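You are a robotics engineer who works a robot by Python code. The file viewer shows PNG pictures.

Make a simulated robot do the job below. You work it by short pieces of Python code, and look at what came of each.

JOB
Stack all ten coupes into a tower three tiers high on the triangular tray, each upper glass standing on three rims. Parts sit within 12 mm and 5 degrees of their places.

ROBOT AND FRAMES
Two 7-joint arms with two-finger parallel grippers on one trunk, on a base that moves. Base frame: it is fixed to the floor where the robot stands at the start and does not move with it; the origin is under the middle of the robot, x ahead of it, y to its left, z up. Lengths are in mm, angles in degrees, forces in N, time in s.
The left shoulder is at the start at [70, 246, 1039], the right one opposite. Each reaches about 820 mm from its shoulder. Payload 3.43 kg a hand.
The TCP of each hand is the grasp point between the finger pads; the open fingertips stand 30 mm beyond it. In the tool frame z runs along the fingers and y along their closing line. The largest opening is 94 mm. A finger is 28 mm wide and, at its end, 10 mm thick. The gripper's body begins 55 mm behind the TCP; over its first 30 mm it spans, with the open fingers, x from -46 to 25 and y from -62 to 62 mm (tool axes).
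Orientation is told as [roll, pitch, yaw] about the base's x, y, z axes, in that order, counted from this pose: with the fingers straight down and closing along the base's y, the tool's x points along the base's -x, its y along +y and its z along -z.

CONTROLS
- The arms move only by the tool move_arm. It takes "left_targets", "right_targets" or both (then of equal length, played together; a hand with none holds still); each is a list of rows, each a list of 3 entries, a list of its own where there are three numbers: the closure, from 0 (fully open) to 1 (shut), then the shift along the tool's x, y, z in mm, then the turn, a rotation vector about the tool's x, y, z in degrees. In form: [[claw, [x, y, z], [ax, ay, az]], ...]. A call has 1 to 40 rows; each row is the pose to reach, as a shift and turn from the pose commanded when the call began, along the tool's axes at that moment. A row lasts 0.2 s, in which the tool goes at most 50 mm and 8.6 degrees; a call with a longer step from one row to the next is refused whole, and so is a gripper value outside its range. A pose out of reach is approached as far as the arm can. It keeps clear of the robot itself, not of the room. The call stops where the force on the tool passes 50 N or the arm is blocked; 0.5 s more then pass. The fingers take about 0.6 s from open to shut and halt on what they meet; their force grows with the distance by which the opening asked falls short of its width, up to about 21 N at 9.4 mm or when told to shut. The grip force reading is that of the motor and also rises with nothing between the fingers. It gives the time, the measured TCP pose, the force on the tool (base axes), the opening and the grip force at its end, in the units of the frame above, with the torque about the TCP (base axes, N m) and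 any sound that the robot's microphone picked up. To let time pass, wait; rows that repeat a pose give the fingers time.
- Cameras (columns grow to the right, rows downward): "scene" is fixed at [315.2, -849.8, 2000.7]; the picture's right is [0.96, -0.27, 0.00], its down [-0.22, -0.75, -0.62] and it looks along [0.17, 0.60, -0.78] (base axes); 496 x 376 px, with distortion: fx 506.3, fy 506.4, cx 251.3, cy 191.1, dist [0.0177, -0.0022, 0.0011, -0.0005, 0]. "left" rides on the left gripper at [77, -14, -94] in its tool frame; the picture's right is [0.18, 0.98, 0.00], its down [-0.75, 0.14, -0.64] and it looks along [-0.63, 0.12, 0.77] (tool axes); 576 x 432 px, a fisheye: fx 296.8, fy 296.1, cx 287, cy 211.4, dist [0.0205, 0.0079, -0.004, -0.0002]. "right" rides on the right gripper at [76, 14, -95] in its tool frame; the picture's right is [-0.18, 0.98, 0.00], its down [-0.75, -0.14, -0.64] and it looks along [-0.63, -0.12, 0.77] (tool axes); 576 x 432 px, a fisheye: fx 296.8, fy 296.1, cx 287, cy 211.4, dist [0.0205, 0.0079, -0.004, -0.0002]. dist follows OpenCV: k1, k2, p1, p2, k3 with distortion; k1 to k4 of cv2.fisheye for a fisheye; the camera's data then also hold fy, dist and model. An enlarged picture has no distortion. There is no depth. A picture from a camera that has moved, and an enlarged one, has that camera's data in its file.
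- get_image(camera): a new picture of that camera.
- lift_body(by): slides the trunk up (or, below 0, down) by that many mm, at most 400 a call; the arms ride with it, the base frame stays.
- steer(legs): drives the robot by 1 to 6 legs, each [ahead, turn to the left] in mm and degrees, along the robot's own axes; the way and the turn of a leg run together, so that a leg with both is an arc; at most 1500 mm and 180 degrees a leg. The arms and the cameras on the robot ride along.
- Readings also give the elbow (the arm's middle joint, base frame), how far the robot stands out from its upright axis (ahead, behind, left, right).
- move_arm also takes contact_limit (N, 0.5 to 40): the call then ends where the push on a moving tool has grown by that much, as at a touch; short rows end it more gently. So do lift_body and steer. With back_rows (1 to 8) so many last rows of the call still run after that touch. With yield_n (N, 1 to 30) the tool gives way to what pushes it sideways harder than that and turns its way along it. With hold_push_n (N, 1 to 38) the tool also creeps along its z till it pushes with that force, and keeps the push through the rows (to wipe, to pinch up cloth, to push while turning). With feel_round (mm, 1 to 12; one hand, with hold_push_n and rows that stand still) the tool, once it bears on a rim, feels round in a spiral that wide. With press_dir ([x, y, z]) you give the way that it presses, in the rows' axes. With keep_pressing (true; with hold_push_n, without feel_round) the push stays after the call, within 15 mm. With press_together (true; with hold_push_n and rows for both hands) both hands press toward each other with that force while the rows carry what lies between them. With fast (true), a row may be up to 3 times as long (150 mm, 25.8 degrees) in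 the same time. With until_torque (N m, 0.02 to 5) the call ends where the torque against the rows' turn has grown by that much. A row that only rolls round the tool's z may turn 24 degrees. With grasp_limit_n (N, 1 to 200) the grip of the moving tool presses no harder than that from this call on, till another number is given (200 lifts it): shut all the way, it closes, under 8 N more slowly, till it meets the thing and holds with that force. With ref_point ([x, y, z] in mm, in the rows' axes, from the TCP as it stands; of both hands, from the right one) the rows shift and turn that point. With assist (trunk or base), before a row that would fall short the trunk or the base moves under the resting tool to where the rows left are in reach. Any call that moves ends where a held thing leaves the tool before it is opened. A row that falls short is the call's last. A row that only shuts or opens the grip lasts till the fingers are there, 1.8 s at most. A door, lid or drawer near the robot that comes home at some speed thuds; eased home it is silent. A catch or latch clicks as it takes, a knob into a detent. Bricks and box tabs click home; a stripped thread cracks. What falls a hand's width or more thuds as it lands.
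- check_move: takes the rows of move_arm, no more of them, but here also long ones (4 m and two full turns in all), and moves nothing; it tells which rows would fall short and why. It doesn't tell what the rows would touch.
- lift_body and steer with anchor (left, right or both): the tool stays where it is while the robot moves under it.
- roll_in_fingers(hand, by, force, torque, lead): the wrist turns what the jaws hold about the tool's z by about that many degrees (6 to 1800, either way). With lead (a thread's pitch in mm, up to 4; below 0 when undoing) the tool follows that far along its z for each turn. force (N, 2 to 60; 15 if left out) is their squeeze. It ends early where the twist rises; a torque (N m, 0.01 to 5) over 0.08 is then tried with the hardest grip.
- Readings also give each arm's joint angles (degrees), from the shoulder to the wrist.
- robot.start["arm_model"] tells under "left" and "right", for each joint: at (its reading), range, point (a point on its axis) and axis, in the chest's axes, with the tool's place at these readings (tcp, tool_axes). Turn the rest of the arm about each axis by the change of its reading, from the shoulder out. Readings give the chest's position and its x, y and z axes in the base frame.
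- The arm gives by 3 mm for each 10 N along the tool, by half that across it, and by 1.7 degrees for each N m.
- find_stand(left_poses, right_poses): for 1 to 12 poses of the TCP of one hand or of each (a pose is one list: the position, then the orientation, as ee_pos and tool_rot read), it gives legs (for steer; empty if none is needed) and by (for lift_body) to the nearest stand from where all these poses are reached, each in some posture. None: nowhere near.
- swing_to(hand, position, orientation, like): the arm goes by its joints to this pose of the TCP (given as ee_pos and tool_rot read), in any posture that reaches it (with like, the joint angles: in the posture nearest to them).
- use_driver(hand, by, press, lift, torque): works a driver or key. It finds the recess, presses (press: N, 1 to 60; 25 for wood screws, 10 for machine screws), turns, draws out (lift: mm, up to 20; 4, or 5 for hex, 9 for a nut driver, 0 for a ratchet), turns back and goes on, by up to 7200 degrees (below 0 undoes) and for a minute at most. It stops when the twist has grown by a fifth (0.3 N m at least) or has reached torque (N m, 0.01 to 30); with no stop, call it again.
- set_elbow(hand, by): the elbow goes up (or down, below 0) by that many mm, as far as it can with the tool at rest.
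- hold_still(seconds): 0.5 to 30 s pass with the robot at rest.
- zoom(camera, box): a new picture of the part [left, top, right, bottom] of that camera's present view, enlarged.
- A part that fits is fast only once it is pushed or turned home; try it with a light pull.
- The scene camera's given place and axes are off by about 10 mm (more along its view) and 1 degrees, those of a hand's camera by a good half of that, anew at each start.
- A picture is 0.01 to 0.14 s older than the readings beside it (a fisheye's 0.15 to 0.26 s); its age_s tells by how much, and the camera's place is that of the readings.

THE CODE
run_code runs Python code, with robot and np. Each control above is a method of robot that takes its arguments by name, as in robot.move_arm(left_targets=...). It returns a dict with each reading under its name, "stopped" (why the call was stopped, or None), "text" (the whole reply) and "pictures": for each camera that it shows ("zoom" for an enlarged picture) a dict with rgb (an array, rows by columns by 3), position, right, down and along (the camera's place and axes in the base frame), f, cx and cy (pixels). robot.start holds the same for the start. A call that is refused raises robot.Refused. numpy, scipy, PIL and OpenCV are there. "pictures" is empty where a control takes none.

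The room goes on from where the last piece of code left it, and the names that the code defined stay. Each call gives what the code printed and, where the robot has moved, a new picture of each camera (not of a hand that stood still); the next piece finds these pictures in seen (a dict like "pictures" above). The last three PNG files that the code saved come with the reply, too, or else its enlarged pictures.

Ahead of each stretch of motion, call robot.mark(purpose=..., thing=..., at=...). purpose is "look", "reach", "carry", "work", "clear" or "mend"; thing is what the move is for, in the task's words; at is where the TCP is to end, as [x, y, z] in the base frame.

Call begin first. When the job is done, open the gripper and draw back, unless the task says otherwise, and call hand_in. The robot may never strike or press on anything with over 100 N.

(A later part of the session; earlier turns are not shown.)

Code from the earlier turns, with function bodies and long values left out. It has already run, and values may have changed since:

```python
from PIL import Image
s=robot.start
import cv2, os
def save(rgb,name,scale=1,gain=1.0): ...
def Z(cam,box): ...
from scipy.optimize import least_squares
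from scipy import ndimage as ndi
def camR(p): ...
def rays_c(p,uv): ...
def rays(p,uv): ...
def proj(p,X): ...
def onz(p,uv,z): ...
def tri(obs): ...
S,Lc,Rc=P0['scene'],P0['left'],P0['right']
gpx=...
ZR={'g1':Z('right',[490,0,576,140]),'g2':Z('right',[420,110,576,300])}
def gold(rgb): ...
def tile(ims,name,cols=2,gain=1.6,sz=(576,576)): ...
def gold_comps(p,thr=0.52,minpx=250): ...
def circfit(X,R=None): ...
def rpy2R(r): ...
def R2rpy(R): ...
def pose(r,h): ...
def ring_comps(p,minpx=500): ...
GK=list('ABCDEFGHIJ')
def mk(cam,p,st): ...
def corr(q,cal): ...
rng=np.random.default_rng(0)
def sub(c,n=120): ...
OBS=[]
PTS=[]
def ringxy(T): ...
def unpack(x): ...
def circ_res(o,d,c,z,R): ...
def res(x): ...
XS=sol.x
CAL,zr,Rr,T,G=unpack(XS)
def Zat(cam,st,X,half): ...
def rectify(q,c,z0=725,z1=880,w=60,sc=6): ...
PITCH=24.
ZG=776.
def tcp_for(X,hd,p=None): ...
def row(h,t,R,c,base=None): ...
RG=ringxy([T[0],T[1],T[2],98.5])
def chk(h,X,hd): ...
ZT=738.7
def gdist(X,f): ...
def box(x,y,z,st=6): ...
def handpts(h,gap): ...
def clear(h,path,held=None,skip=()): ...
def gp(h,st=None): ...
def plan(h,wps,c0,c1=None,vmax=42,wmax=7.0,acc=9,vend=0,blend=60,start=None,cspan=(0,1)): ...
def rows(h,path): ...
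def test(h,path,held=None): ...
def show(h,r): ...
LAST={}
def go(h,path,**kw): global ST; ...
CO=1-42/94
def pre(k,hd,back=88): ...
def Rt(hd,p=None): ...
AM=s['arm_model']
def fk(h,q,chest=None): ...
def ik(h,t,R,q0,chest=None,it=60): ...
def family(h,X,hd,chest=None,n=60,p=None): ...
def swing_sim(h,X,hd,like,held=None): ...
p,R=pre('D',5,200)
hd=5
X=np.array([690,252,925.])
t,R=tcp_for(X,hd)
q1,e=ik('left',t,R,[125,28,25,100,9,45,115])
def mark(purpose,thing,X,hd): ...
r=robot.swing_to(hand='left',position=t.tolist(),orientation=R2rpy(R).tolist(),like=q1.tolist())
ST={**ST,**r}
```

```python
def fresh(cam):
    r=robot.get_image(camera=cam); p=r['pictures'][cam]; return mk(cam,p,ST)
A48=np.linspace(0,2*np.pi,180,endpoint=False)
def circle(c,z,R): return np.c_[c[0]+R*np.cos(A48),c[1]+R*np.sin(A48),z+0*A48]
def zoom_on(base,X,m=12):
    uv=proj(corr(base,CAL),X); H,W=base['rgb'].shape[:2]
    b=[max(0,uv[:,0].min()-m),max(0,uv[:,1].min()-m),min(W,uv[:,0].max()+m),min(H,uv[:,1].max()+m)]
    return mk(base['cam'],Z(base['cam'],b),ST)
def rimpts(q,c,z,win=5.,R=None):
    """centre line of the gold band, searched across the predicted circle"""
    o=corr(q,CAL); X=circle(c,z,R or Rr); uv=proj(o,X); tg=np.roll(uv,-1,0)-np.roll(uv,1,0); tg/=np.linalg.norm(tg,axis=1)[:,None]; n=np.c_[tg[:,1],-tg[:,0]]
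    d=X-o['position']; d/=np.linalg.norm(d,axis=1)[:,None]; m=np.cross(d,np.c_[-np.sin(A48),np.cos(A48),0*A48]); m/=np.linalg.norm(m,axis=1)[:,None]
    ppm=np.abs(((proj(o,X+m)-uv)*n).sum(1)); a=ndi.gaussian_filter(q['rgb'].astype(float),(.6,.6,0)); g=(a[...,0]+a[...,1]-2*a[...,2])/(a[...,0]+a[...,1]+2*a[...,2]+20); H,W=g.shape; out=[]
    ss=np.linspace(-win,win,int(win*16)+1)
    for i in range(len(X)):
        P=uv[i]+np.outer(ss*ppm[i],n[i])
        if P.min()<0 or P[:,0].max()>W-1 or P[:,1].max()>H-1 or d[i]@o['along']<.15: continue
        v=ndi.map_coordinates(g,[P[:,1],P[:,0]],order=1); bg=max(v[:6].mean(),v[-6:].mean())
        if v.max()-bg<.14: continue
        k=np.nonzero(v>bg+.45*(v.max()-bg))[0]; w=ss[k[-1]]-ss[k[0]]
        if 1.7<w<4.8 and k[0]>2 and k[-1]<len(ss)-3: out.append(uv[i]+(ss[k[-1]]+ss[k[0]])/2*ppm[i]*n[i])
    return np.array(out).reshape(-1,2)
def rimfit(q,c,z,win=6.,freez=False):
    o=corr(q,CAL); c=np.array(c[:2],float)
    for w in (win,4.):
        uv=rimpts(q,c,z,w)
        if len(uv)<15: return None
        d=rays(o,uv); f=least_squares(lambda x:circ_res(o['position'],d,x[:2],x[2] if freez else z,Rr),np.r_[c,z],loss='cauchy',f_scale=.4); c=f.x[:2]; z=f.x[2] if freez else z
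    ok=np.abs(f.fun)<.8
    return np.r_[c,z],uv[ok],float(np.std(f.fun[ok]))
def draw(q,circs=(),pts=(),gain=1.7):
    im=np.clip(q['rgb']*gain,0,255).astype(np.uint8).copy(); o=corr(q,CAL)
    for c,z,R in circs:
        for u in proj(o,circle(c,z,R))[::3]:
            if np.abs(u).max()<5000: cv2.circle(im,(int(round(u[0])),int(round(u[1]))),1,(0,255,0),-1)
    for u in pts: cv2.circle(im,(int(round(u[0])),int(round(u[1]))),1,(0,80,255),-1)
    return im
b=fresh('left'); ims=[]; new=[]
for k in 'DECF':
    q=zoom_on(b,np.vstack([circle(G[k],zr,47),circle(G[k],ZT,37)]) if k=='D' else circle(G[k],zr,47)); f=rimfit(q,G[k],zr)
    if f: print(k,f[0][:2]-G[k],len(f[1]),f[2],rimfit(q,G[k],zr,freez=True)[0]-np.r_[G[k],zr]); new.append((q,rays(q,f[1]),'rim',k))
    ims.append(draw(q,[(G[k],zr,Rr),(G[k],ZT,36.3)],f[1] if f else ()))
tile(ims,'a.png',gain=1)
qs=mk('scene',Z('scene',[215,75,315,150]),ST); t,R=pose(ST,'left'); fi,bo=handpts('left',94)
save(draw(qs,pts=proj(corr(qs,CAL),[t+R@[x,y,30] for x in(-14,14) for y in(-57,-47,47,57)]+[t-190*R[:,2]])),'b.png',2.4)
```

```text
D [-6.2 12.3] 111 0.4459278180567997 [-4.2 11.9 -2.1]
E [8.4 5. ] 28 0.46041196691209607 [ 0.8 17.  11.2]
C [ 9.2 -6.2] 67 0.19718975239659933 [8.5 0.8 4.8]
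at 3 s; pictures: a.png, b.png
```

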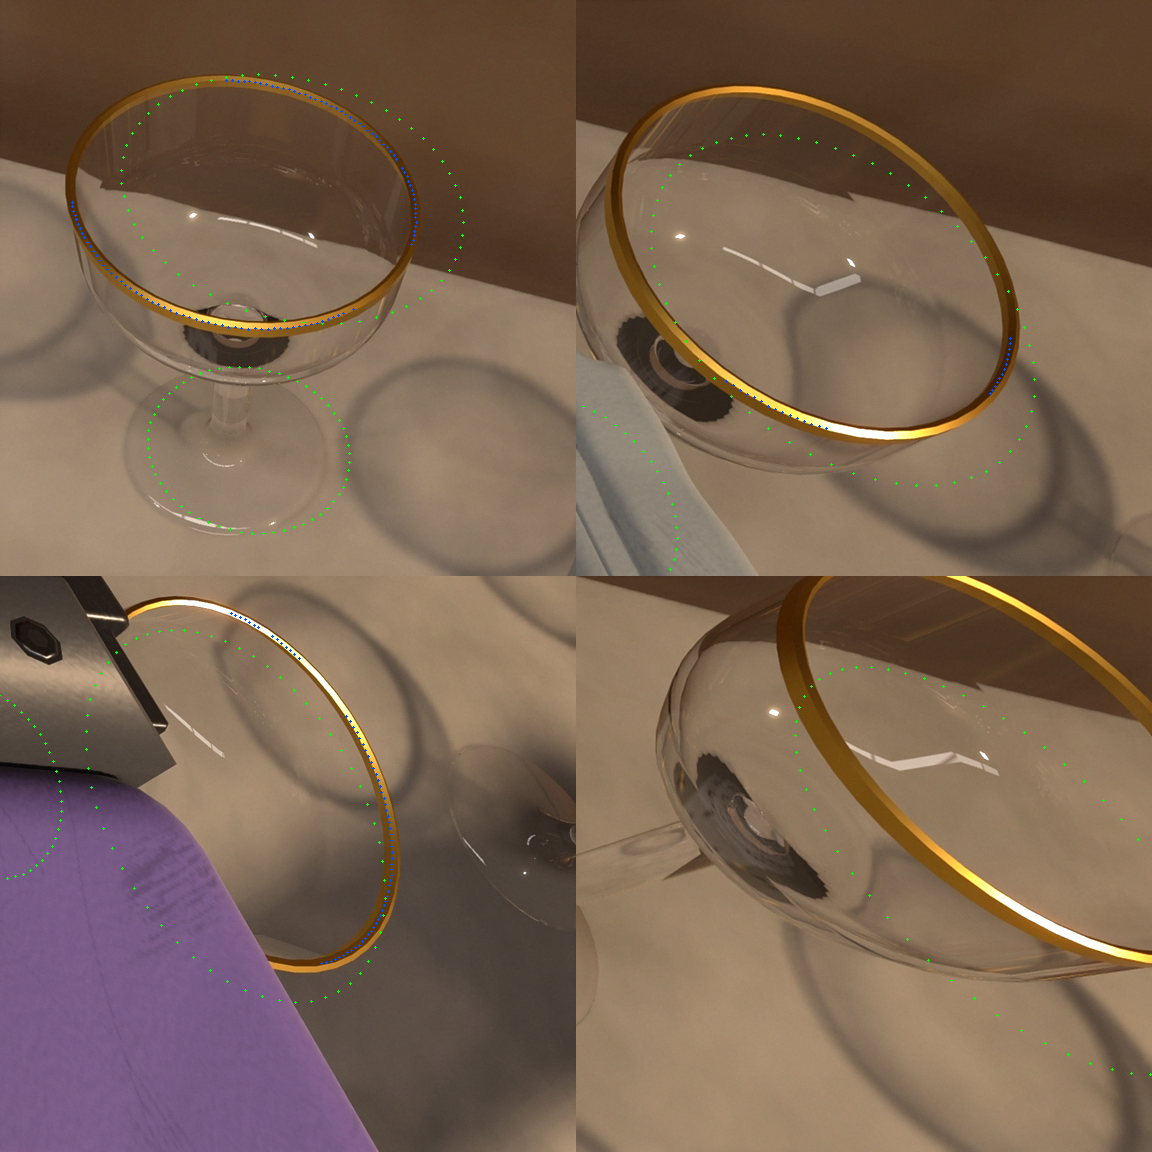

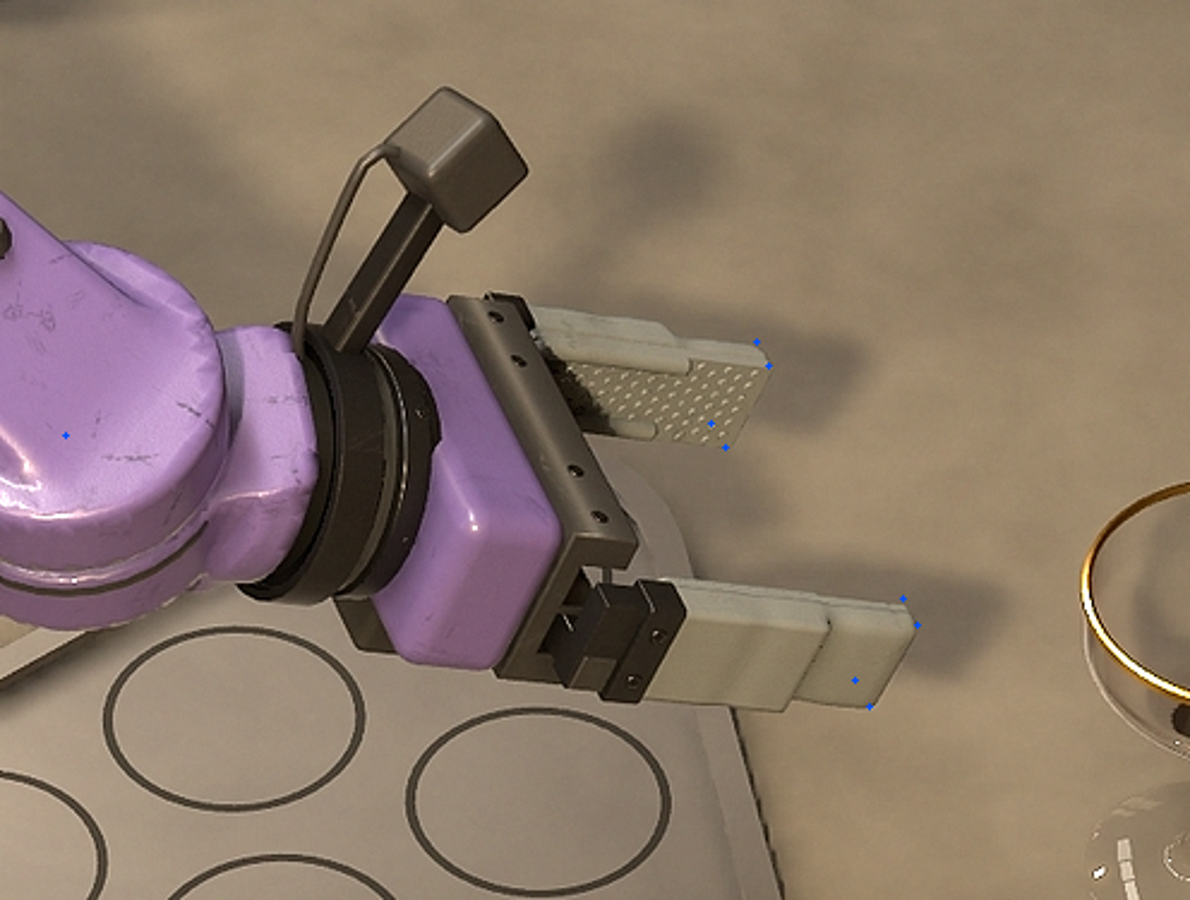

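```python
np.set_printoptions(precision=3)
for q in (mk('left',Lc,s),b,new[0][0],mk('left',seen['left'],ST)):
    t,R=q['tp']; print(R.T@(q['position']-t),R.T@q['right'],R.T@q['down'],R.T@q['along'],q['f'],q['cx'],q['cy'])
print(CAL)
t,R=b['tp']; fp=[t+R@[x,y,30] for x in(-14,14) for y in(-47,47)]
save(draw(b,[(G[k],zr,Rr) for k in 'DECF'],proj(corr(b,CAL),fp)),'a.png',2)
```

```text
[ 77.9   -13.636 -94.124] [0.184 0.983 0.003] [-0.754  0.143 -0.641] [-0.631  0.116  0.767] 296.8 287.0 211.4
[ 76.137 -16.018 -95.529] [ 0.184  0.983 -0.003] [-0.754  0.139 -0.642] [-0.63   0.12   0.767] 296.8 287.0 211.4
[ 76.137 -16.018 -95.529] [ 0.184  0.983 -0.003] [-0.754  0.139 -0.642] [-0.63   0.12   0.767] 1004.9 325.3 644.9
[ 76.137 -16.018 -95.529] [ 0.184  0.983 -0.003] [-0.754  0.139 -0.642] [-0.63   0.12   0.767] 296.8 287.0 211.4
{'scene': array([ 0.982, -8.364,  7.075,  0.481, -0.365,  1.751]), 'left': array([-7.67 ,  6.667, -2.204, -0.105,  0.122, -0.402]), 'right': array([-5.577, -1.811,  5.482,  0.417, -0.354,  0.353])}
at 3 s; pictures: a.png
```

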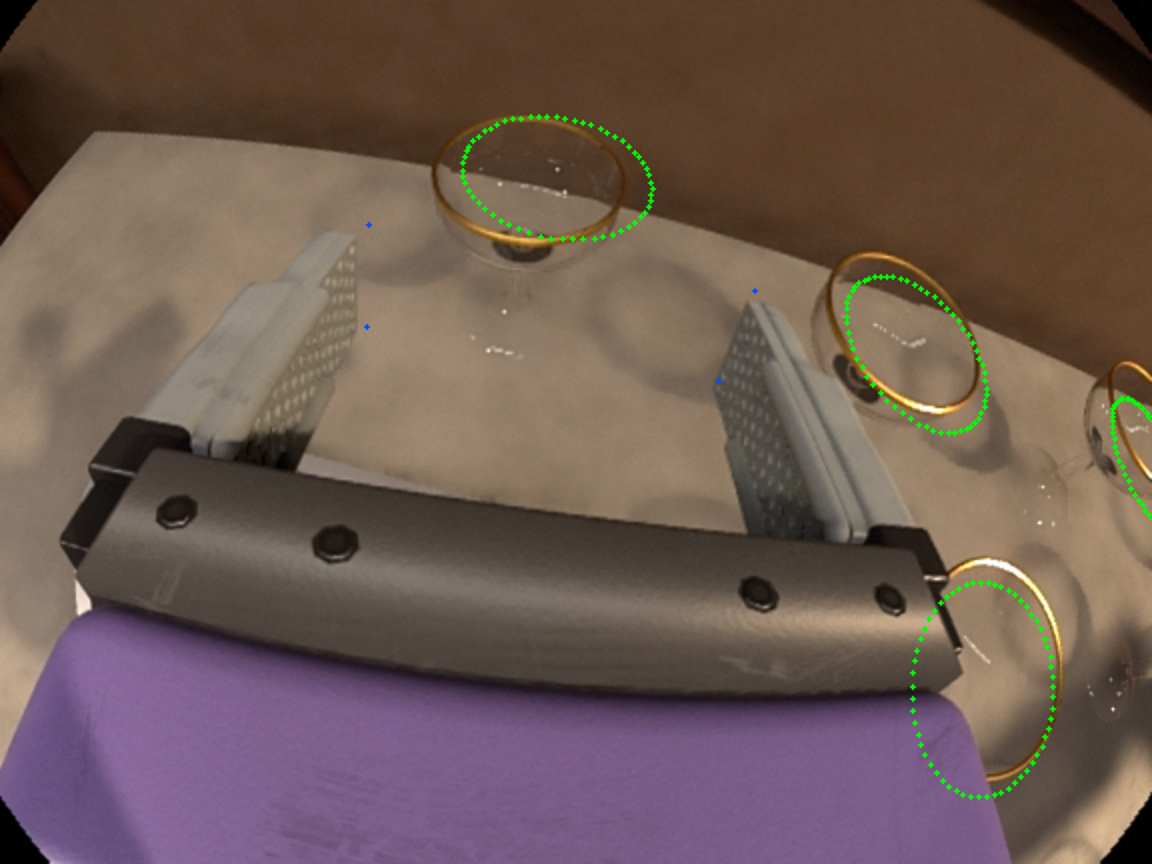

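```python
r=robot.get_image(camera='left'); print({k:v for k,v in r.items() if k!='pictures'}); b2=mk('left',r['pictures']['left'],ST)
print(b['age_s'],b2['age_s'],seen['left']['age_s'],b['position'],b2['position'])
print(np.abs(b2['rgb'].astype(float)-b['rgb']).mean(),np.abs(seen['left']['rgb'].astype(float)-b['rgb']).mean())
for k in 'DEC':
    u,v=gpx[k]; q=mk('scene',Z('scene',[u-40,v-22,u+40,v+38]),ST); f=rimfit(q,G[k],zr); print(k,f[0][:2]-G[k],len(f[1]),f[2])
```

```text
{'stopped': None, 'text': 'taken', 'taken': ''}
0.249 0.249 0.249 [ 619.3  261.1 1038.4] [ 619.3  261.1 1038.4]
1.5652367862654322 0.9006103180727023
D [-0.056  0.091] 171 0.16507656873164703
E [-0.073 -0.084] 160 0.12690611809107616
C [-0.142 -0.174] 166 0.1386747966644923
at 3 s; pictures: 057_zoom.png, 058_zoom.png, 059_zoom.png
```

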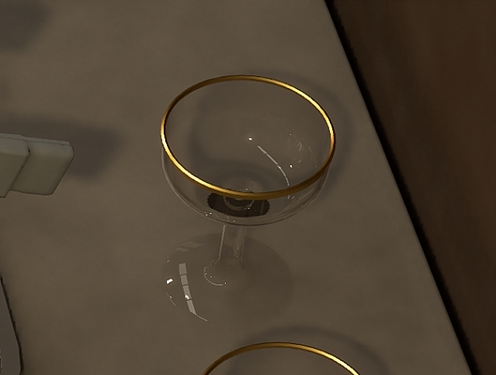

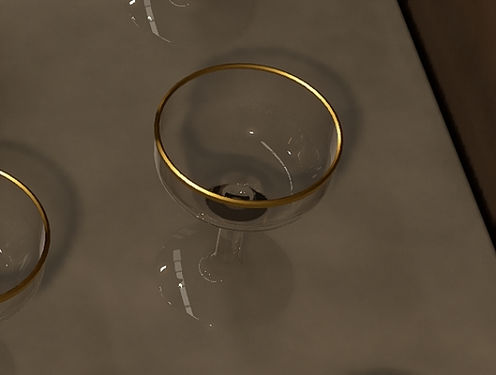

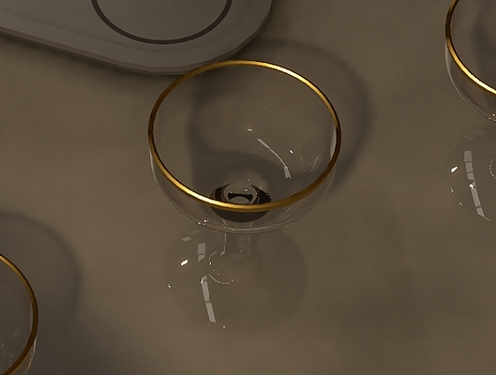

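```python
def wait(h,sec=.5):
    global ST
    r=robot.hold_still(seconds=sec); ST={**ST,**r}; show(h,r)
np.set_printoptions(precision=2)
wait('left')
b=fresh('left'); ims=[]; new=[]
t,R=b['tp']; print(R.T@(b['position']-t),b['age_s'])
for k in 'DECF':
    q=zoom_on(b,np.vstack([circle(G[k],zr,47),circle(G[k],ZT,37)]) if k=='D' else circle(G[k],zr,47)); f=rimfit(q,G[k],zr)
    if f: print(k,f[0][:2]-G[k],len(f[1]),f[2],rimfit(q,G[k],zr,freez=True)[0]-np.r_[G[k],zr]); new.append((q,rays(q,f[1]),'rim',k))
    ims.append(draw(q,[(G[k],zr,Rr),(G[k],ZT,36.3)],f[1] if f else ()))
tile(ims,'a.png',gain=1)
```

```text
t 3.3 stopped None | grip pt [689.86 251.31 924.15] rot [0.1, 66.2, -174.9] F [-0.3, -0.1, 0.7] T [-0.01, 0.01, 0.01] gap 94.1 0.0 q [134.2, 31.3, 26.1, 103.3, 16.3, 45.1, 109.1] elbow [269.7, 385.8, 1195.9] chest [0.7, 0.1, 1038.8]
   ['left_mean force: [-0.16, -0.07, 0.16]', 'right_mean force: [0.17, 0.26, 0.35]']
[ 76.29 -15.82 -95.43] 0.261
D [-4.31  2.93] 169 0.17175366126093083 [-2.11  3.01 -1.91]
E [-3.89  5.26] 152 0.22114996187023903 [-1.74  2.44 -2.81]
C [-2.31  5.86] 52 0.14942918798179014 [-2.18  2.01 -2.8 ]
F [-5.53  8.85] 118 0.19248052422213321 [-1.7   2.02 -3.58]
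at 3 s; pictures: scene, a.png
```

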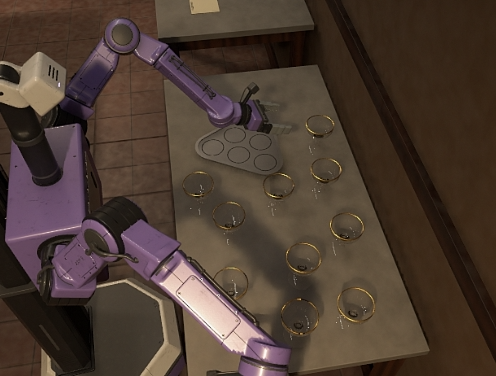

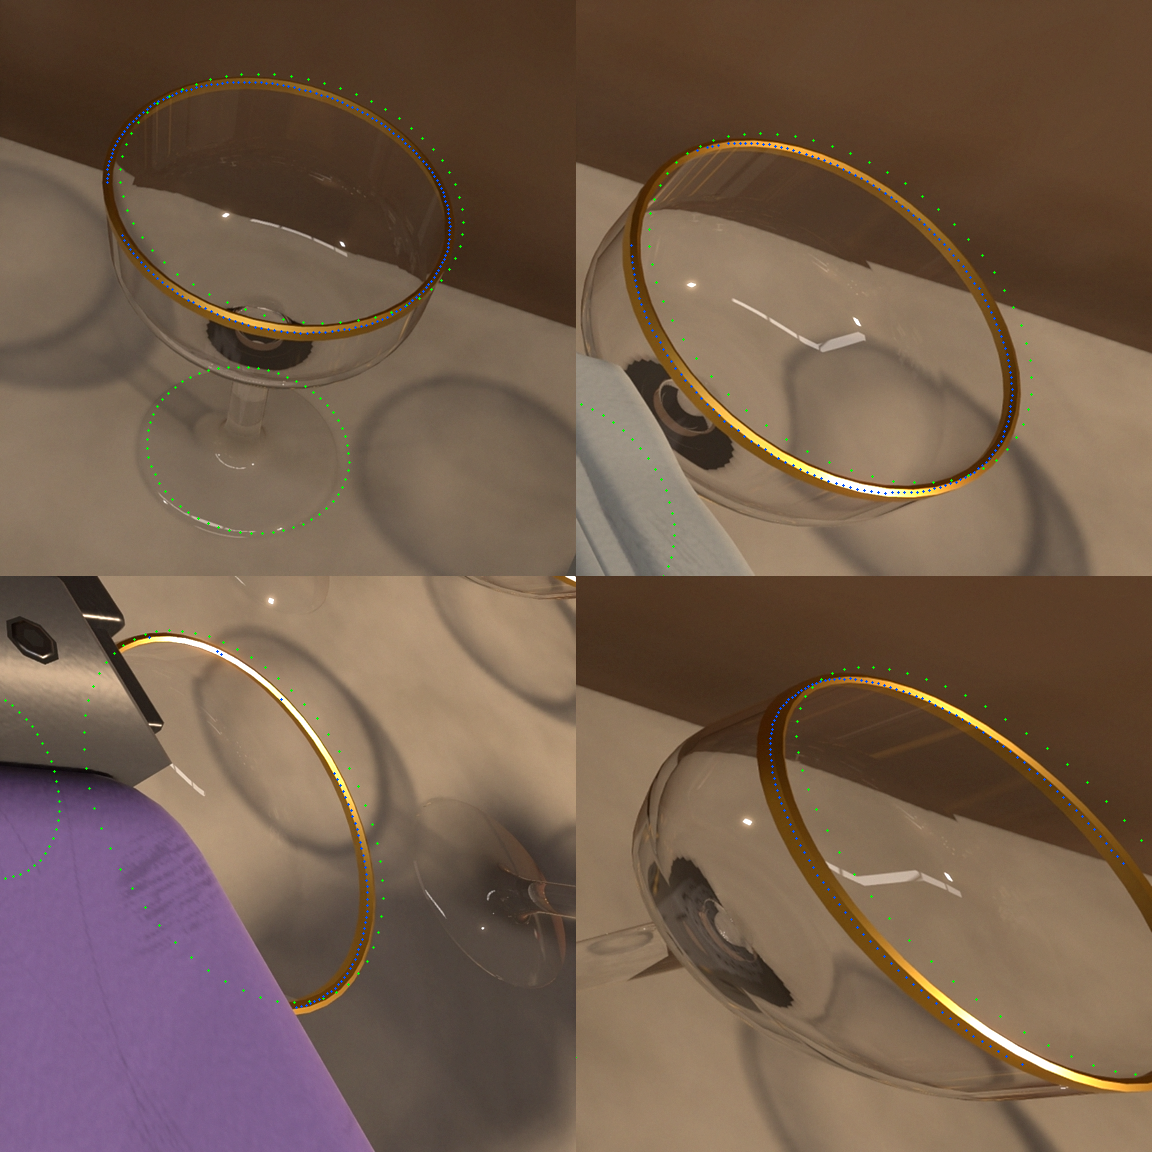

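```python
NOM={}
for h,p in(('left',Lc),('right',Rc)):
    t,R=pose(s,h); NOM[h]=(R.T@(p['position']-t),camR(p)@R)
def mk(cam,p,st):
    q=dict(p); q['cam']=cam; q['view']=(cam,st['time_s'])
    if cam=='scene': q['tp']=(np.zeros(3),np.eye(3)); return q
    t,R=q['tp']=pose(st,cam); q['rep']=R.T@(p['position']-t)
    q['position']=t+R@NOM[cam][0]; q['right'],q['down'],q['along']=NOM[cam][1]@R.T; return q
for o in OBS+PTS: o[0]['view']=(o[0]['cam'],0.0)
OBS1=[o for o in OBS if o[2]=='ring']
for q,d,kind,k in OBS:
    if kind=='rim':
        f=rimfit(q,G[k],zr)
        if f and len(f[1])>40: OBS1.append((q,rays(q,f[1]),'rim',k))
for q,d,kind,k in new:
    uv=proj(q,q['position']+d*100); q2=mk('left',q,ST); OBS1.append((q2,rays(q2,uv),kind,k))
OBS=OBS1
# hand points: (pic, ray, hand view, tool pose, tool point, sigma)
HP=[]
for q,d,X,sg in PTS:
    h=q['cam'] if q['cam']!='scene' else 'left'; t,R=pose(s,h); HP.append((q,d,(h,0.0),(t,R),R.T@(X-t),sg*.7))
for uv,P in(((771,368),(14,-47,30)),((727,447),(-14,-47,30))): HP.append((qs,rays(qs,np.array(uv)/2.4)[0],('left',ST['time_s']),pose(ST,'left'),np.array(P),.8))
def bundle(verbose=True):
    global CAL,zr,Rr,T,G,XS,VW
    views=sorted({o[0]['view'] for o in OBS if o[0]['cam']!='scene'}|{o[2] for o in HP})
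    def camof(q,cal,V):
        o=corr(q,cal); p,dR=o['position'],o['dR']
        if q['cam']!='scene':
            v=V[q['view']]; E=cv2.Rodrigues(np.radians(v[3:]))[0]; t=q['tp'][0]; p=t+v[:3]+E@(p-t); dR=E@dR
        return p,dR
    def res(x):
        cal,zr,Rr,T,G=unpack(x); V=dict(zip(views,x[46:].reshape(-1,6))); out=[x[0:3]/8,x[3:6]/.8,x[6:9]/5,x[9:12]/.5,x[12:15]/5,x[15:18]/.5]+[v/[.6,.6,.6,.12,.12,.12] for v in V.values()]
        for q,d,kind,i in OBS:
            p,dR=camof(q,cal,V); dd=d@dR.T
            e=circ_res(p,dd,G[i],zr,Rr) if kind=='rim' else circ_res(p,dd,ringxy(T)[i],T[4],T[5])
            out.append(e/np.sqrt(max(len(e),150))*8)
        for q,d,vw,(t,R),P,sg in HP:
            p,dR=camof(q,cal,V); dd=dR@d; v=V[vw]; w=t+v[:3]+cv2.Rodrigues(np.radians(v[3:]))[0]@R@P-p; out.append((w-dd*(w@dd))/sg)
        return np.concatenate(out)
    sol=least_squares(res,np.r_[XS[:46],np.zeros(6*len(views))]); XS=sol.x; CAL,zr,Rr,T,G=unpack(XS); VW=dict(zip(views,XS[46:].reshape(-1,6)))
    if verbose: print(CAL,zr,Rr,T,G,VW,sep='\n'); print(np.sqrt(np.diag(np.linalg.inv(sol.jac.T@sol.jac)))[:28]); print(sol.fun[-3*len(HP):].reshape(-1,3).T)
bundle()
```

```text
{'scene': array([ 2.65, -8.32,  7.45,  0.46, -0.39,  1.87]), 'left': array([-7.5 ,  6.45, -2.28, -0.16,  0.08, -0.55]), 'right': array([-5.58, -1.92,  5.98,  0.42, -0.46,  0.33])}
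849.1631210619481
45.12483916233242
[599.7  341.5  175.16  95.9  742.4   37.41]
{'A': array([403.04, 112.79]), 'B': array([467.26, -21.86]), 'C': array([633.7 ,  49.57]), 'D': array([837.7 , 265.96]), 'E': array([792.01,  75.86]), 'F': array([ 777.97, -138.4 ]), 'G': array([ 629.89, -205.91]), 'H': array([ 423.99, -233.72]), 'I': array([ 570.58, -362.25]), 'J': array([ 715.74, -366.04])}
{('left', 0.0): array([-0.05, -0.05, -0.22, -0.04,  0.05, -0.03]), ('left', 3.3): array([-0.09, -0.28,  0.3 , -0.09,  0.  , -0.05]), ('right', 0.0): array([ 0.12,  0.37, -0.13, -0.04, -0.01,  0.01])}
[1.55 1.45 1.89 0.06 0.05 0.06 0.37 0.34 0.45 0.1  0.1  0.09 0.44 0.46 0.53 0.14 0.13 0.12 0.57 0.06 0.59 0.56 0.08 0.14 0.74 0.07 0.48 0.5 ]
[[-0.89  1.13 -0.65  0.91 -1.25  0.67 -1.16  1.7  -0.01  0.06  0.01]
 [ 0.59  0.67 -1.1  -1.05  0.    0.4  -0.24 -0.63  1.47  0.29 -0.29]
 [-0.59  0.53 -0.77  0.15 -0.6   0.26 -0.62  1.01  1.47  0.33 -0.3 ]]
at 3 s; pictures: none, as the robot has not moved
```

```python
WORLD={k:np.r_[G[k],ZT] for k in GK}
RG=ringxy([T[0],T[1],T[2],98.5])
hd=5; p,R=pre('D',hd,60)
path=plan('left',[pre('D',hd,125),(p,R)],0,CO,cspan=(0,.7),blend=50)
if test('left',path+plan('left',[pre('D',hd,0)],CO,start=(p,R))):
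    go('left',path); print(p)
    b=fresh('left'); q=zoom_on(b,np.vstack([circle(G['D'],zr,47),circle(G['D'],ZT,37)])); print(q['rep'],rimfit(q,G['D'],zr,freez=True)[::2])
    Image.fromarray(draw(q,[(G['D'],zr,Rr),(G['D'],ZT,36.3)])).resize((1000,1000)).save('a.png')
    qs=mk('scene',Z('scene',[240,90,350,173]),ST); save(qs['rgb'],'b.png',2.2,1.8)
```

```text
16 rows {'fing_z': (18.0, 'table', 15), 'fing': (9.2, 'D', 12), 'body_z': (23.3, 'table', 15), 'body': (9.8, 'D', 15), 'wrist_z': (43.9, 'table', 15), 'wrist': (33.9, 'D', 15)}
every row is in reach
t 5.7 stopped None | grip pt [782.54 263.01 799.71] rot [0.0, 66.0, -175.0] F [-0.6, 0.4, 0.4] T [-0.03, 0.0, -0.01] gap 41.7 0.2 q [103.9, 22.3, 32.9, 68.7, 8.2, 34.6, 119.2] elbow [342.7, 344.1, 1083.1] chest [-0.8, -0.2, 1038.3]
   ["left joints allow a turn about the tool's z of: [170.0, -140.0]"]
[783.09 261.18 800.4 ]
Traceback (most recent call last):
  File "code20", line 8, in <module>
    b=fresh('left'); q=zoom_on(b,np.vstack([circle(G['D'],zr,47),circle(G['D'],ZT,37)])); print(q['rep'],rimfit(q,G['D'],zr,freez=True)[::2])
                                                                                                         ~~~~~~~~~~~~~~~~~~~~~~~~~~~~~~^^^^^
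TypeError: 'NoneType' object is not subscriptable
at 6 s; pictures: scene, left, 070_zoom.png
```

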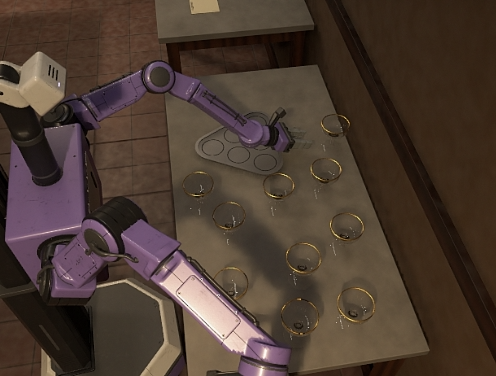

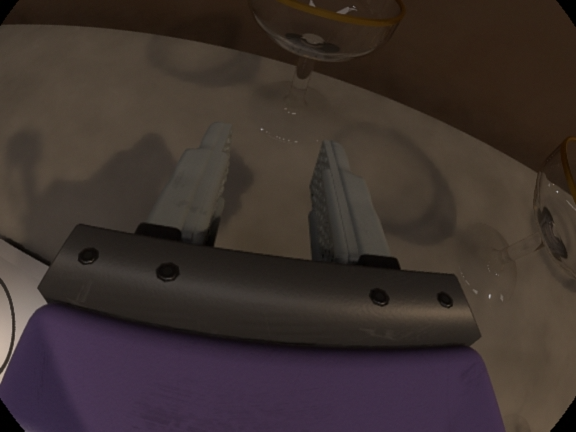

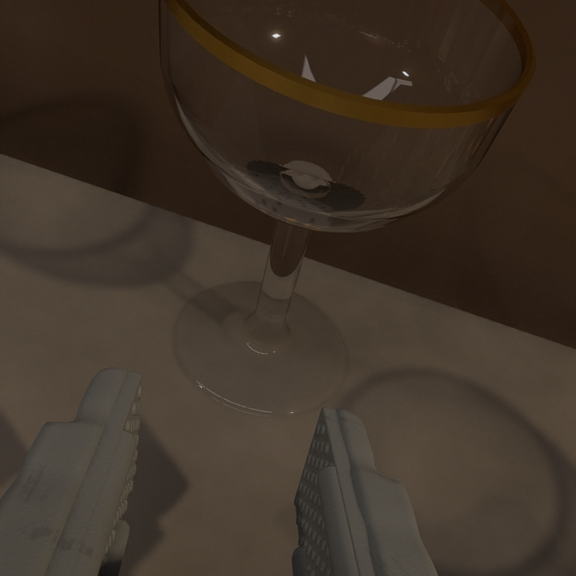

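```python
q=mk('scene',Z('scene',[295,103,375,163]),ST); cs,_=gold_comps(q); c=max(cs,key=len); f0=circfit(onz(corr(q,CAL),c,zr)); print(f0)
f=rimfit(q,f0[0],zr); print(f[0],len(f[1]),f[2],f[0][:2]-G['D'])
save(draw(q,[(f[0],zr,Rr),(f[0],ZT+1,36.3)]),'a.png',2)
qs=mk('scene',Z('scene',[240,90,360,180]),ST); save(qs['rgb'],'b.png',2.2,1.8)
for pt,rw in zip(path,[row('left',t,R,c,b2['tp']) for t,R,c in path]): print(pt[0],round(pt[2],2),clear('left',[pt])['fing'],np.array(rw[1]),np.array(rw[2]))
print(ST['text'])
```

```text
(array([888.9 , 257.16,  45.21]), np.float64(1.1900531159372523))
[888.84 257.32 849.16] 163 0.16100766260471033 [51.14 -8.64]
[678.63 250.41 925.42] 0.02 (110.2, 'D', 0) [-3.6  -0.17  3.41] [-0.09  0.09  0.04]
[682.63 250.96 914.01] 0.08 (101.3, 'D', 0) [-12.4   -0.37  11.72] [-0.09  0.07  0.05]
[689.1  251.85 895.56] 0.18 (87.1, 'D', 0) [-26.63  -0.69  25.15] [-0.09  0.03  0.05]
[698.41 253.11 870.22] 0.31 (67.9, 'D', 0) [-45.99  -1.13  44.  ] [-0.09 -0.02  0.07]
[713.53 254.81 844.98] 0.45 (48.5, 'D', 0) [-62.91  -1.5   68.13] [-0.08 -0.07  0.07]
[730.75 256.52 827.81] 0.55 (32.8, 'D', 0) [-71.59  -1.68  90.91] [-0.08 -0.09  0.08]
[746.67 257.98 817.22] 0.55 (21.9, 'D', 0) [-74.81  -1.73 109.82] [-0.08 -0.1   0.08]
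[759.18 259.09 811.09] 0.55 (14.7, 'D', 0) [-75.32  -1.72 123.78] [-0.08 -0.1   0.08]
[767.14 259.78 807.53] 0.55 (11.3, 'D', 0) [-75.33  -1.71 132.53] [-0.08 -0.1   0.08]
[770.35 260.07 806.1 ] 0.55 (10.6, 'D', 0) [-75.34  -1.7  136.06] [-0.08 -0.1   0.08]
time_s: 5.7
left_ee_pos: [769.8, 261.9, 805.4]
left_tool_rot: [0.0, 66.0, -175.0]
left_wrist_force: [-0.6, 0.4, 0.4]
left_ft_torque: [-0.03, 0.0, -0.01]
left_finger_gap: 41.7
left_grip_force: 0.2
left_joint angles: [103.9, 22.3, 32.9, 68.7, 8.2, 34.6, 119.2]
left_elbow: [342.7, 344.1, 1083.1]
right_ee_pos: [417.0, -568.1, 1005.7]
right_tool_rot: [0.0, 0.1, 0.0]
right_wrist_force: [1.2, 0.0, 1.2]
right_ft_torque: [-0.04, 0.02, 0.03]
right_finger_gap: 94.3
right_grip_force: 0.0
right_joint angles: [153.4, 9.3, -48.2, 86.0, 38.4, -82.8, -28.7]
right_elbow: [214.9, -314.6, 1280.9]
left joints allow a turn about the tool's z of: [170.0, -140.0]
trunk travel left (down, up): [-619.0, 221.0]
robot x, y, heading: [-0.4, 0.1, -0.1]
stands out: [805.0, 272.0, 417.0, 630.0]
chest position: [-0.8, -0.2, 1038.3]
chest axes: [[1.0, 0.0, -0.0001], [0.0, 1.0, 0.0], [0.0001, 0.0, 1.0]]
at 6 s; pictures: a.png, b.png
```

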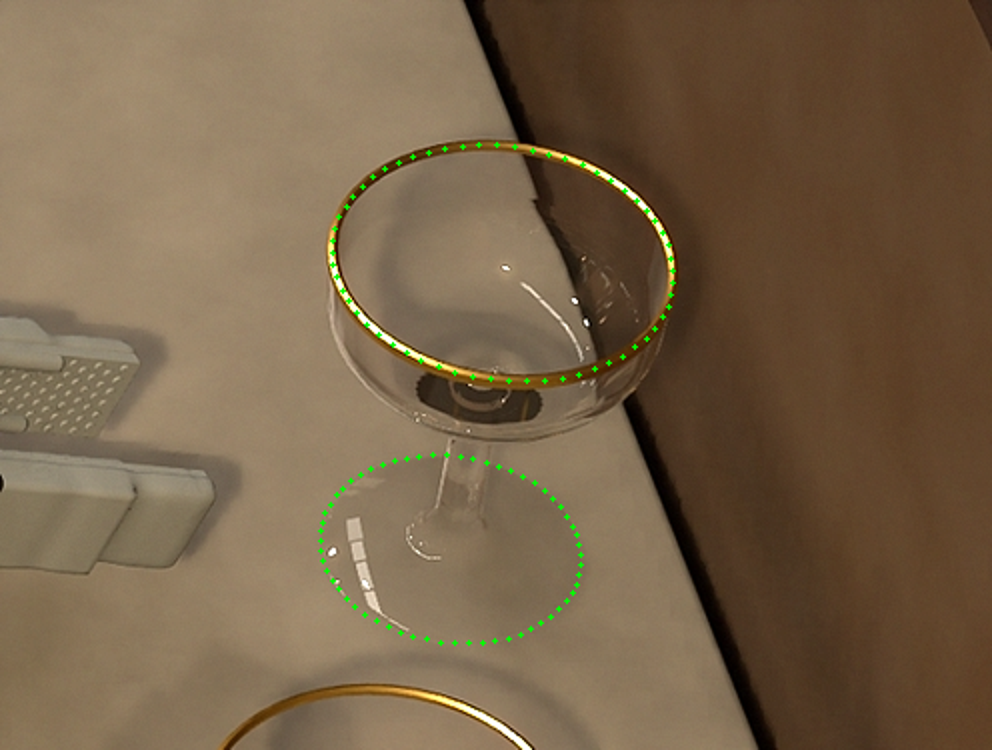

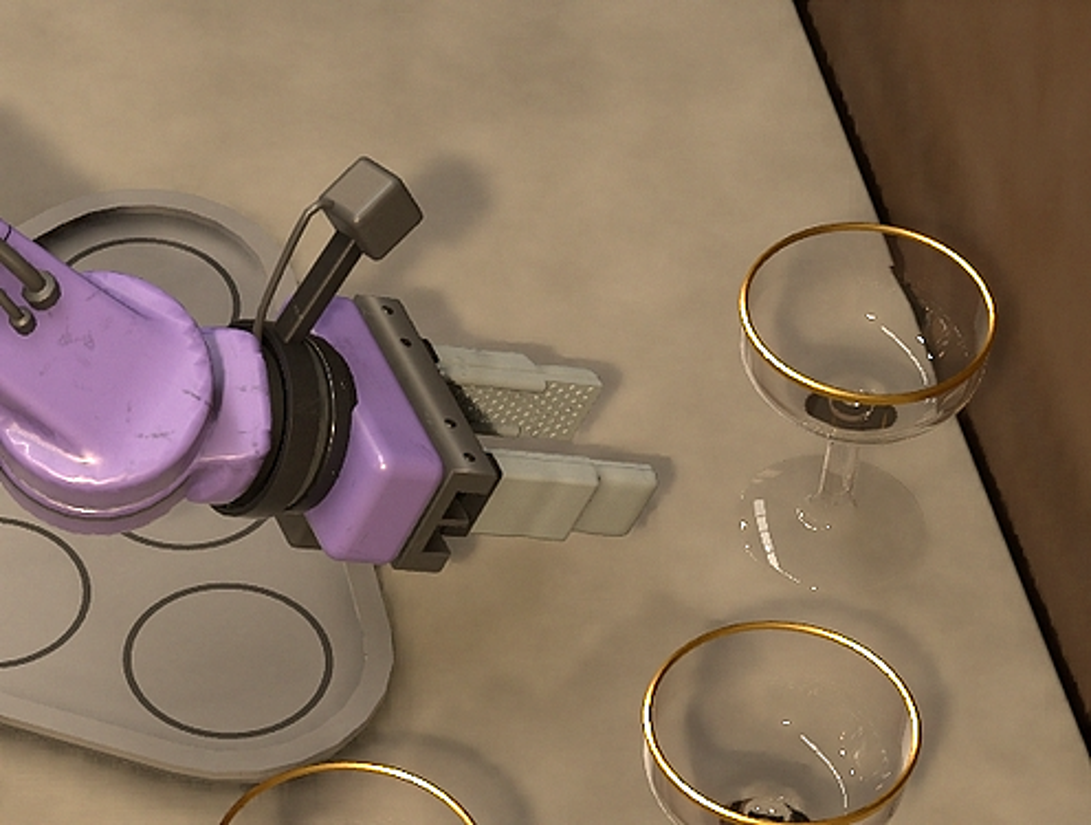

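```python
print({k:v['age_s'] for k,v in LAST.items()})
tile([LAST[k]['rgb'] for k in LAST]+[b['rgb']],'a.png',sz=(576,432),gain=2)
Dn=f[0][:2].copy()
Sb=mk('scene',S,s)
def scene_rim(k,freez=False,win=6):
    f=WORLD[k]; z=f[2]+zr-ZT; u=proj(corr(Sb,CAL),[f[0],f[1],z])[0]; u=np.clip(u,[40,30],[456,346])
    q=mk('scene',Z('scene',[u[0]-40,u[1]-30,u[0]+40,u[1]+30]),ST); return q,rimfit(q,f[:2],z,win,freez)
def survey(keys=GK):
    for k in keys:
        q,f=scene_rim(k); print(k,(f[0][:2]-WORLD[k][:2],len(f[1]),round(f[2],2)) if f else 'NOT FOUND')
WORLD['D']=np.r_[Dn,ZT]; survey()
for hd in(1,):
    for pch in(24,20,16):
        print(pch,robot.check_move(left_targets=rows('left',[(*tcp_for([*Dn,ZG],hd,pch),CO)]))['text'])
```

```text
{}
A (array([-0.02,  0.17]), 169, 0.12)
B (array([-0.08,  0.13]), 180, 0.11)
C (array([-0.01,  0.03]), 158, 0.12)
D (array([0.02, 0.07]), 163, 0.12)
E (array([-0.06, -0.  ]), 163, 0.11)
F (array([0.24, 0.09]), 164, 0.08)
G (array([-0.03,  0.03]), 159, 0.1)
H (array([ 0.12, -0.04]), 104, 0.07)
I (array([-0.06,  0.05]), 163, 0.12)
J (array([-0.02,  0.03]), 172, 0.09)
24 left hand would fall short: row 1 (row 1: the arm is stretched; short by 34.0 mm and 1.0 degrees; no clear posture reaches the last pose from here; it does with the base 100.0 mm ahead and 0.0 to the left; with assist the robot looks for a place from which the rows are in reach)
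20 left hand would fall short: row 1 (row 1: the arm is stretched; short by 31.0 mm and 2.0 degrees; the last pose is in reach with the trunk moved by -200.0 mm; with assist the robot looks for a place from which the rows are in reach)
16 left hand would fall short: row 1 (row 1: the arm is stretched; short by 29.0 mm and 2.0 degrees; the last pose is in reach with the trunk moved by -150.0 mm; with assist the robot looks for a place from which the rows are in reach)
at 6 s; pictures: scene, a.png
```

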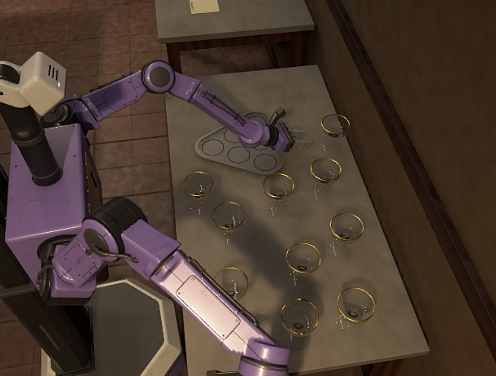

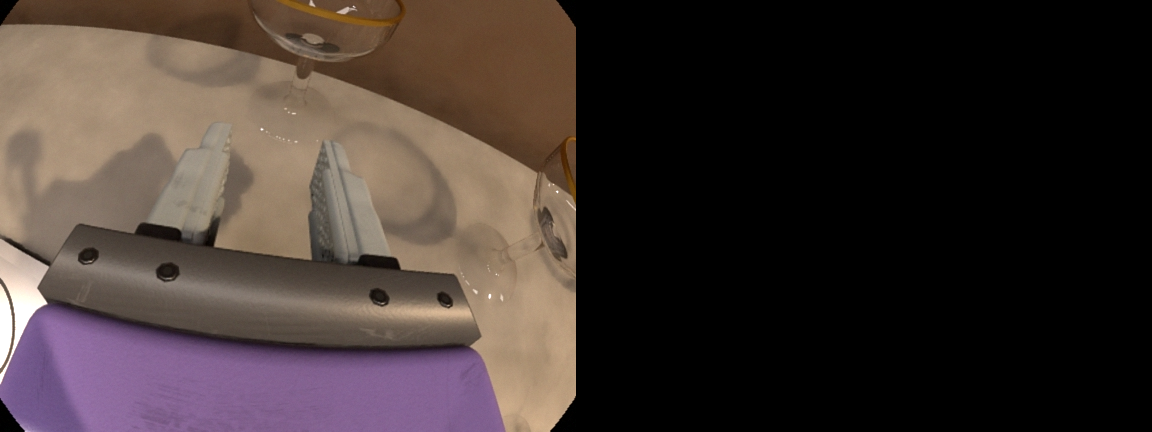

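```python
So=corr(Sb,CAL); Ro=corr(mk('right',Rc,s),CAL)
print('far right leg foot',onz(Ro,[(675/2,237/2),(697/2,234/2)],0))
g1=corr(mk('right',ZR['g1'],s),CAL)
print('table near right corner',onz(g1,[(72,797-576),(575,705-576)],ZT))
qb=mk('scene',Z('scene',[30,250,210,376]),ST); save(qb['rgb'],'a.png',2,1.6)
qr=mk('right',Z('right',[330,0,576,100]),ST); save(qr['rgb'],'b.png',1.8,1.5)
print(tri([(So,(425/2.5,750/2.5)),(g1,(460,578-576))]),tri([(So,(457/2.5,885/2.5)),(g1,(315,748-576))]))
for z in (250,300,350): print(z,onz(So,np.array([(318,696),(425,750),(457,885),(105,880)])/2.5,z))
```

```text
far right leg foot [[ 825.7  -449.77    0.  ]
 [ 825.78 -405.43    0.  ]]
table near right corner [[ 276.57 -431.22  738.7 ]
 [ 300.07 -138.02  738.7 ]]
(array([ 242.64, -167.86,  678.02]), [22.7, 22.7]) (array([ 293.04, -387.32,  866.32]), [16.7, 16.7])
250 [[  93.44  207.02  250.  ]
 [ 241.93   74.82  250.  ]
 [ 255.79 -143.24  250.  ]
 [-223.89  -14.49  250.  ]]
300 [[  99.83  176.73  300.  ]
 [ 244.09   48.29  300.  ]
 [ 257.56 -163.57  300.  ]
 [-208.48  -38.48  300.  ]]
350 [[ 106.21  146.44  350.  ]
 [ 246.25   21.75  350.  ]
 [ 259.32 -183.9   350.  ]
 [-193.08  -62.47  350.  ]]
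at 6 s; pictures: a.png, b.png
```

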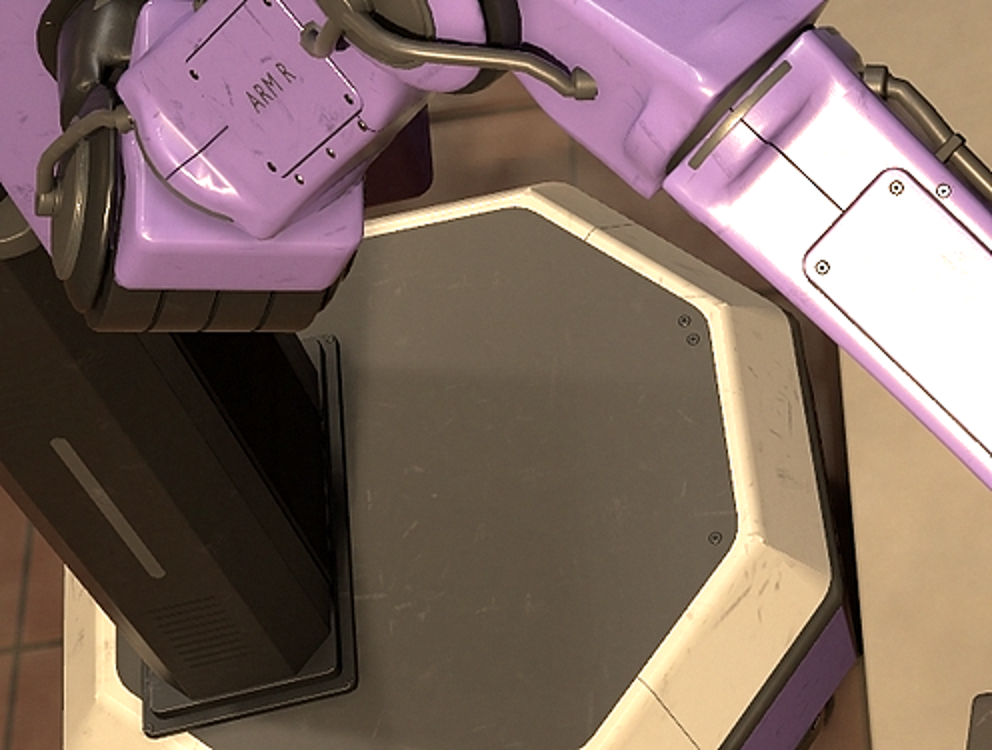

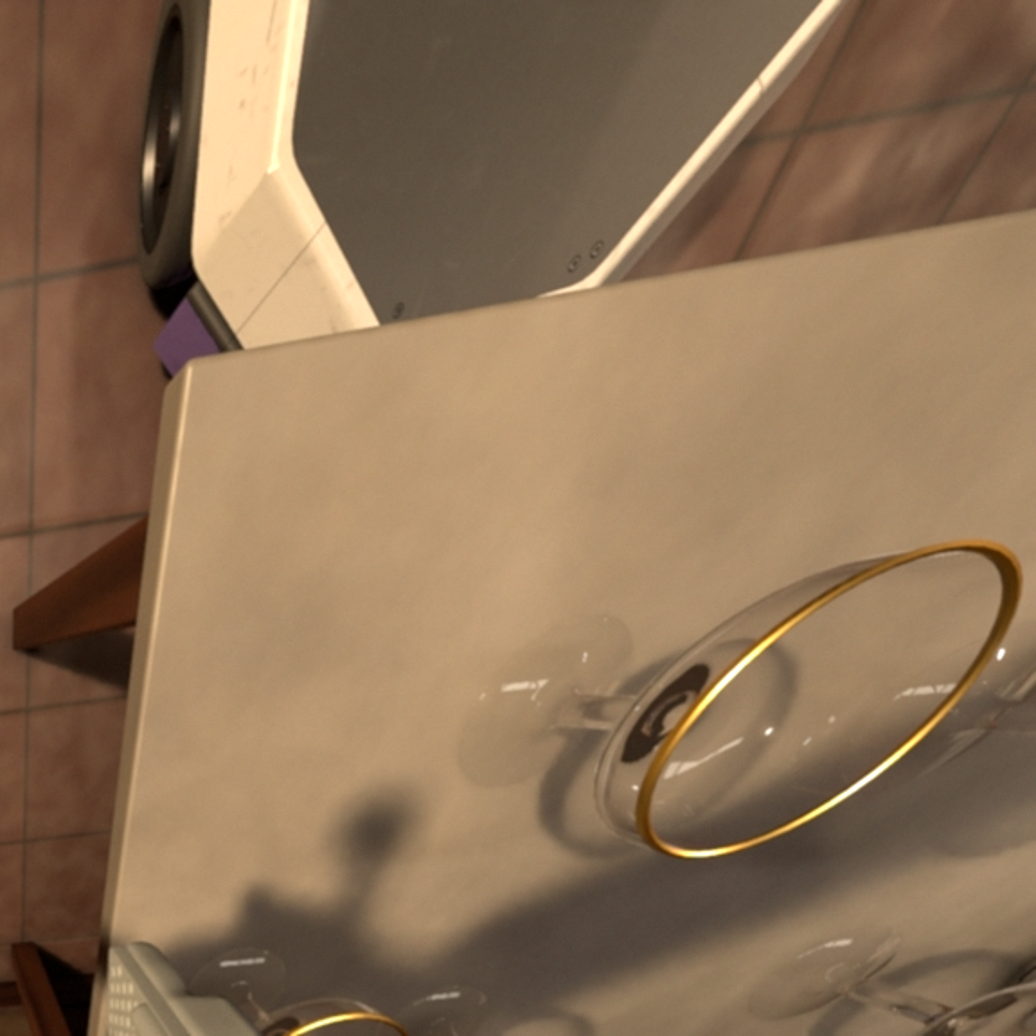

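```python
robot.mark(purpose='mend',thing='first coupe, shifted out of reach',at=ST['left_ee_pos'])
r=robot.steer(legs=[[70,0]],anchor='left'); ST={**ST,**r}; show('left',r); print(r['robot x, y, heading'],r['right_ee_pos'])
survey('DE')
b=fresh('left'); q=zoom_on(b,np.vstack([circle(Dn,zr,47),circle(Dn,ZT,37)])); f=rimfit(q,Dn,zr,freez=True); print(q['rep'],f and (f[0],len(f[1]),f[2]))
Image.fromarray(np.hstack([np.array(Image.fromarray(draw(q,[(Dn,zr,Rr),(Dn,ZT,36.3)],gain=2.2)).resize((930,930))),rectify(q,Dn)])).save('a.png')
```

```text
t 7.8 stopped None | grip pt [782.05 263.59 801.23] rot [0.0, 66.1, -175.1] F [0.1, 0.4, 0.8] T [0.0, -0.01, -0.04] gap 41.7 0.0 q [111.7, 30.4, 30.6, 90.5, -2.0, 48.0, 119.3] elbow [392.6, 380.4, 1112.1] chest [71.2, 0.3, 1039.2]
[69.9, 0.3, 0.1] [488.3, -566.5, 1004.3]
D (array([0.03, 0.07]), 159, 0.13)
E (array([-0.06, -0.  ]), 162, 0.11)
[ 77.34 -13.64 -93.04] (array([886.  , 259.21, 850.46]), 78, 0.13021109289311777)
elev 31.546761511630883
at 8 s; pictures: scene, right, a.png
```

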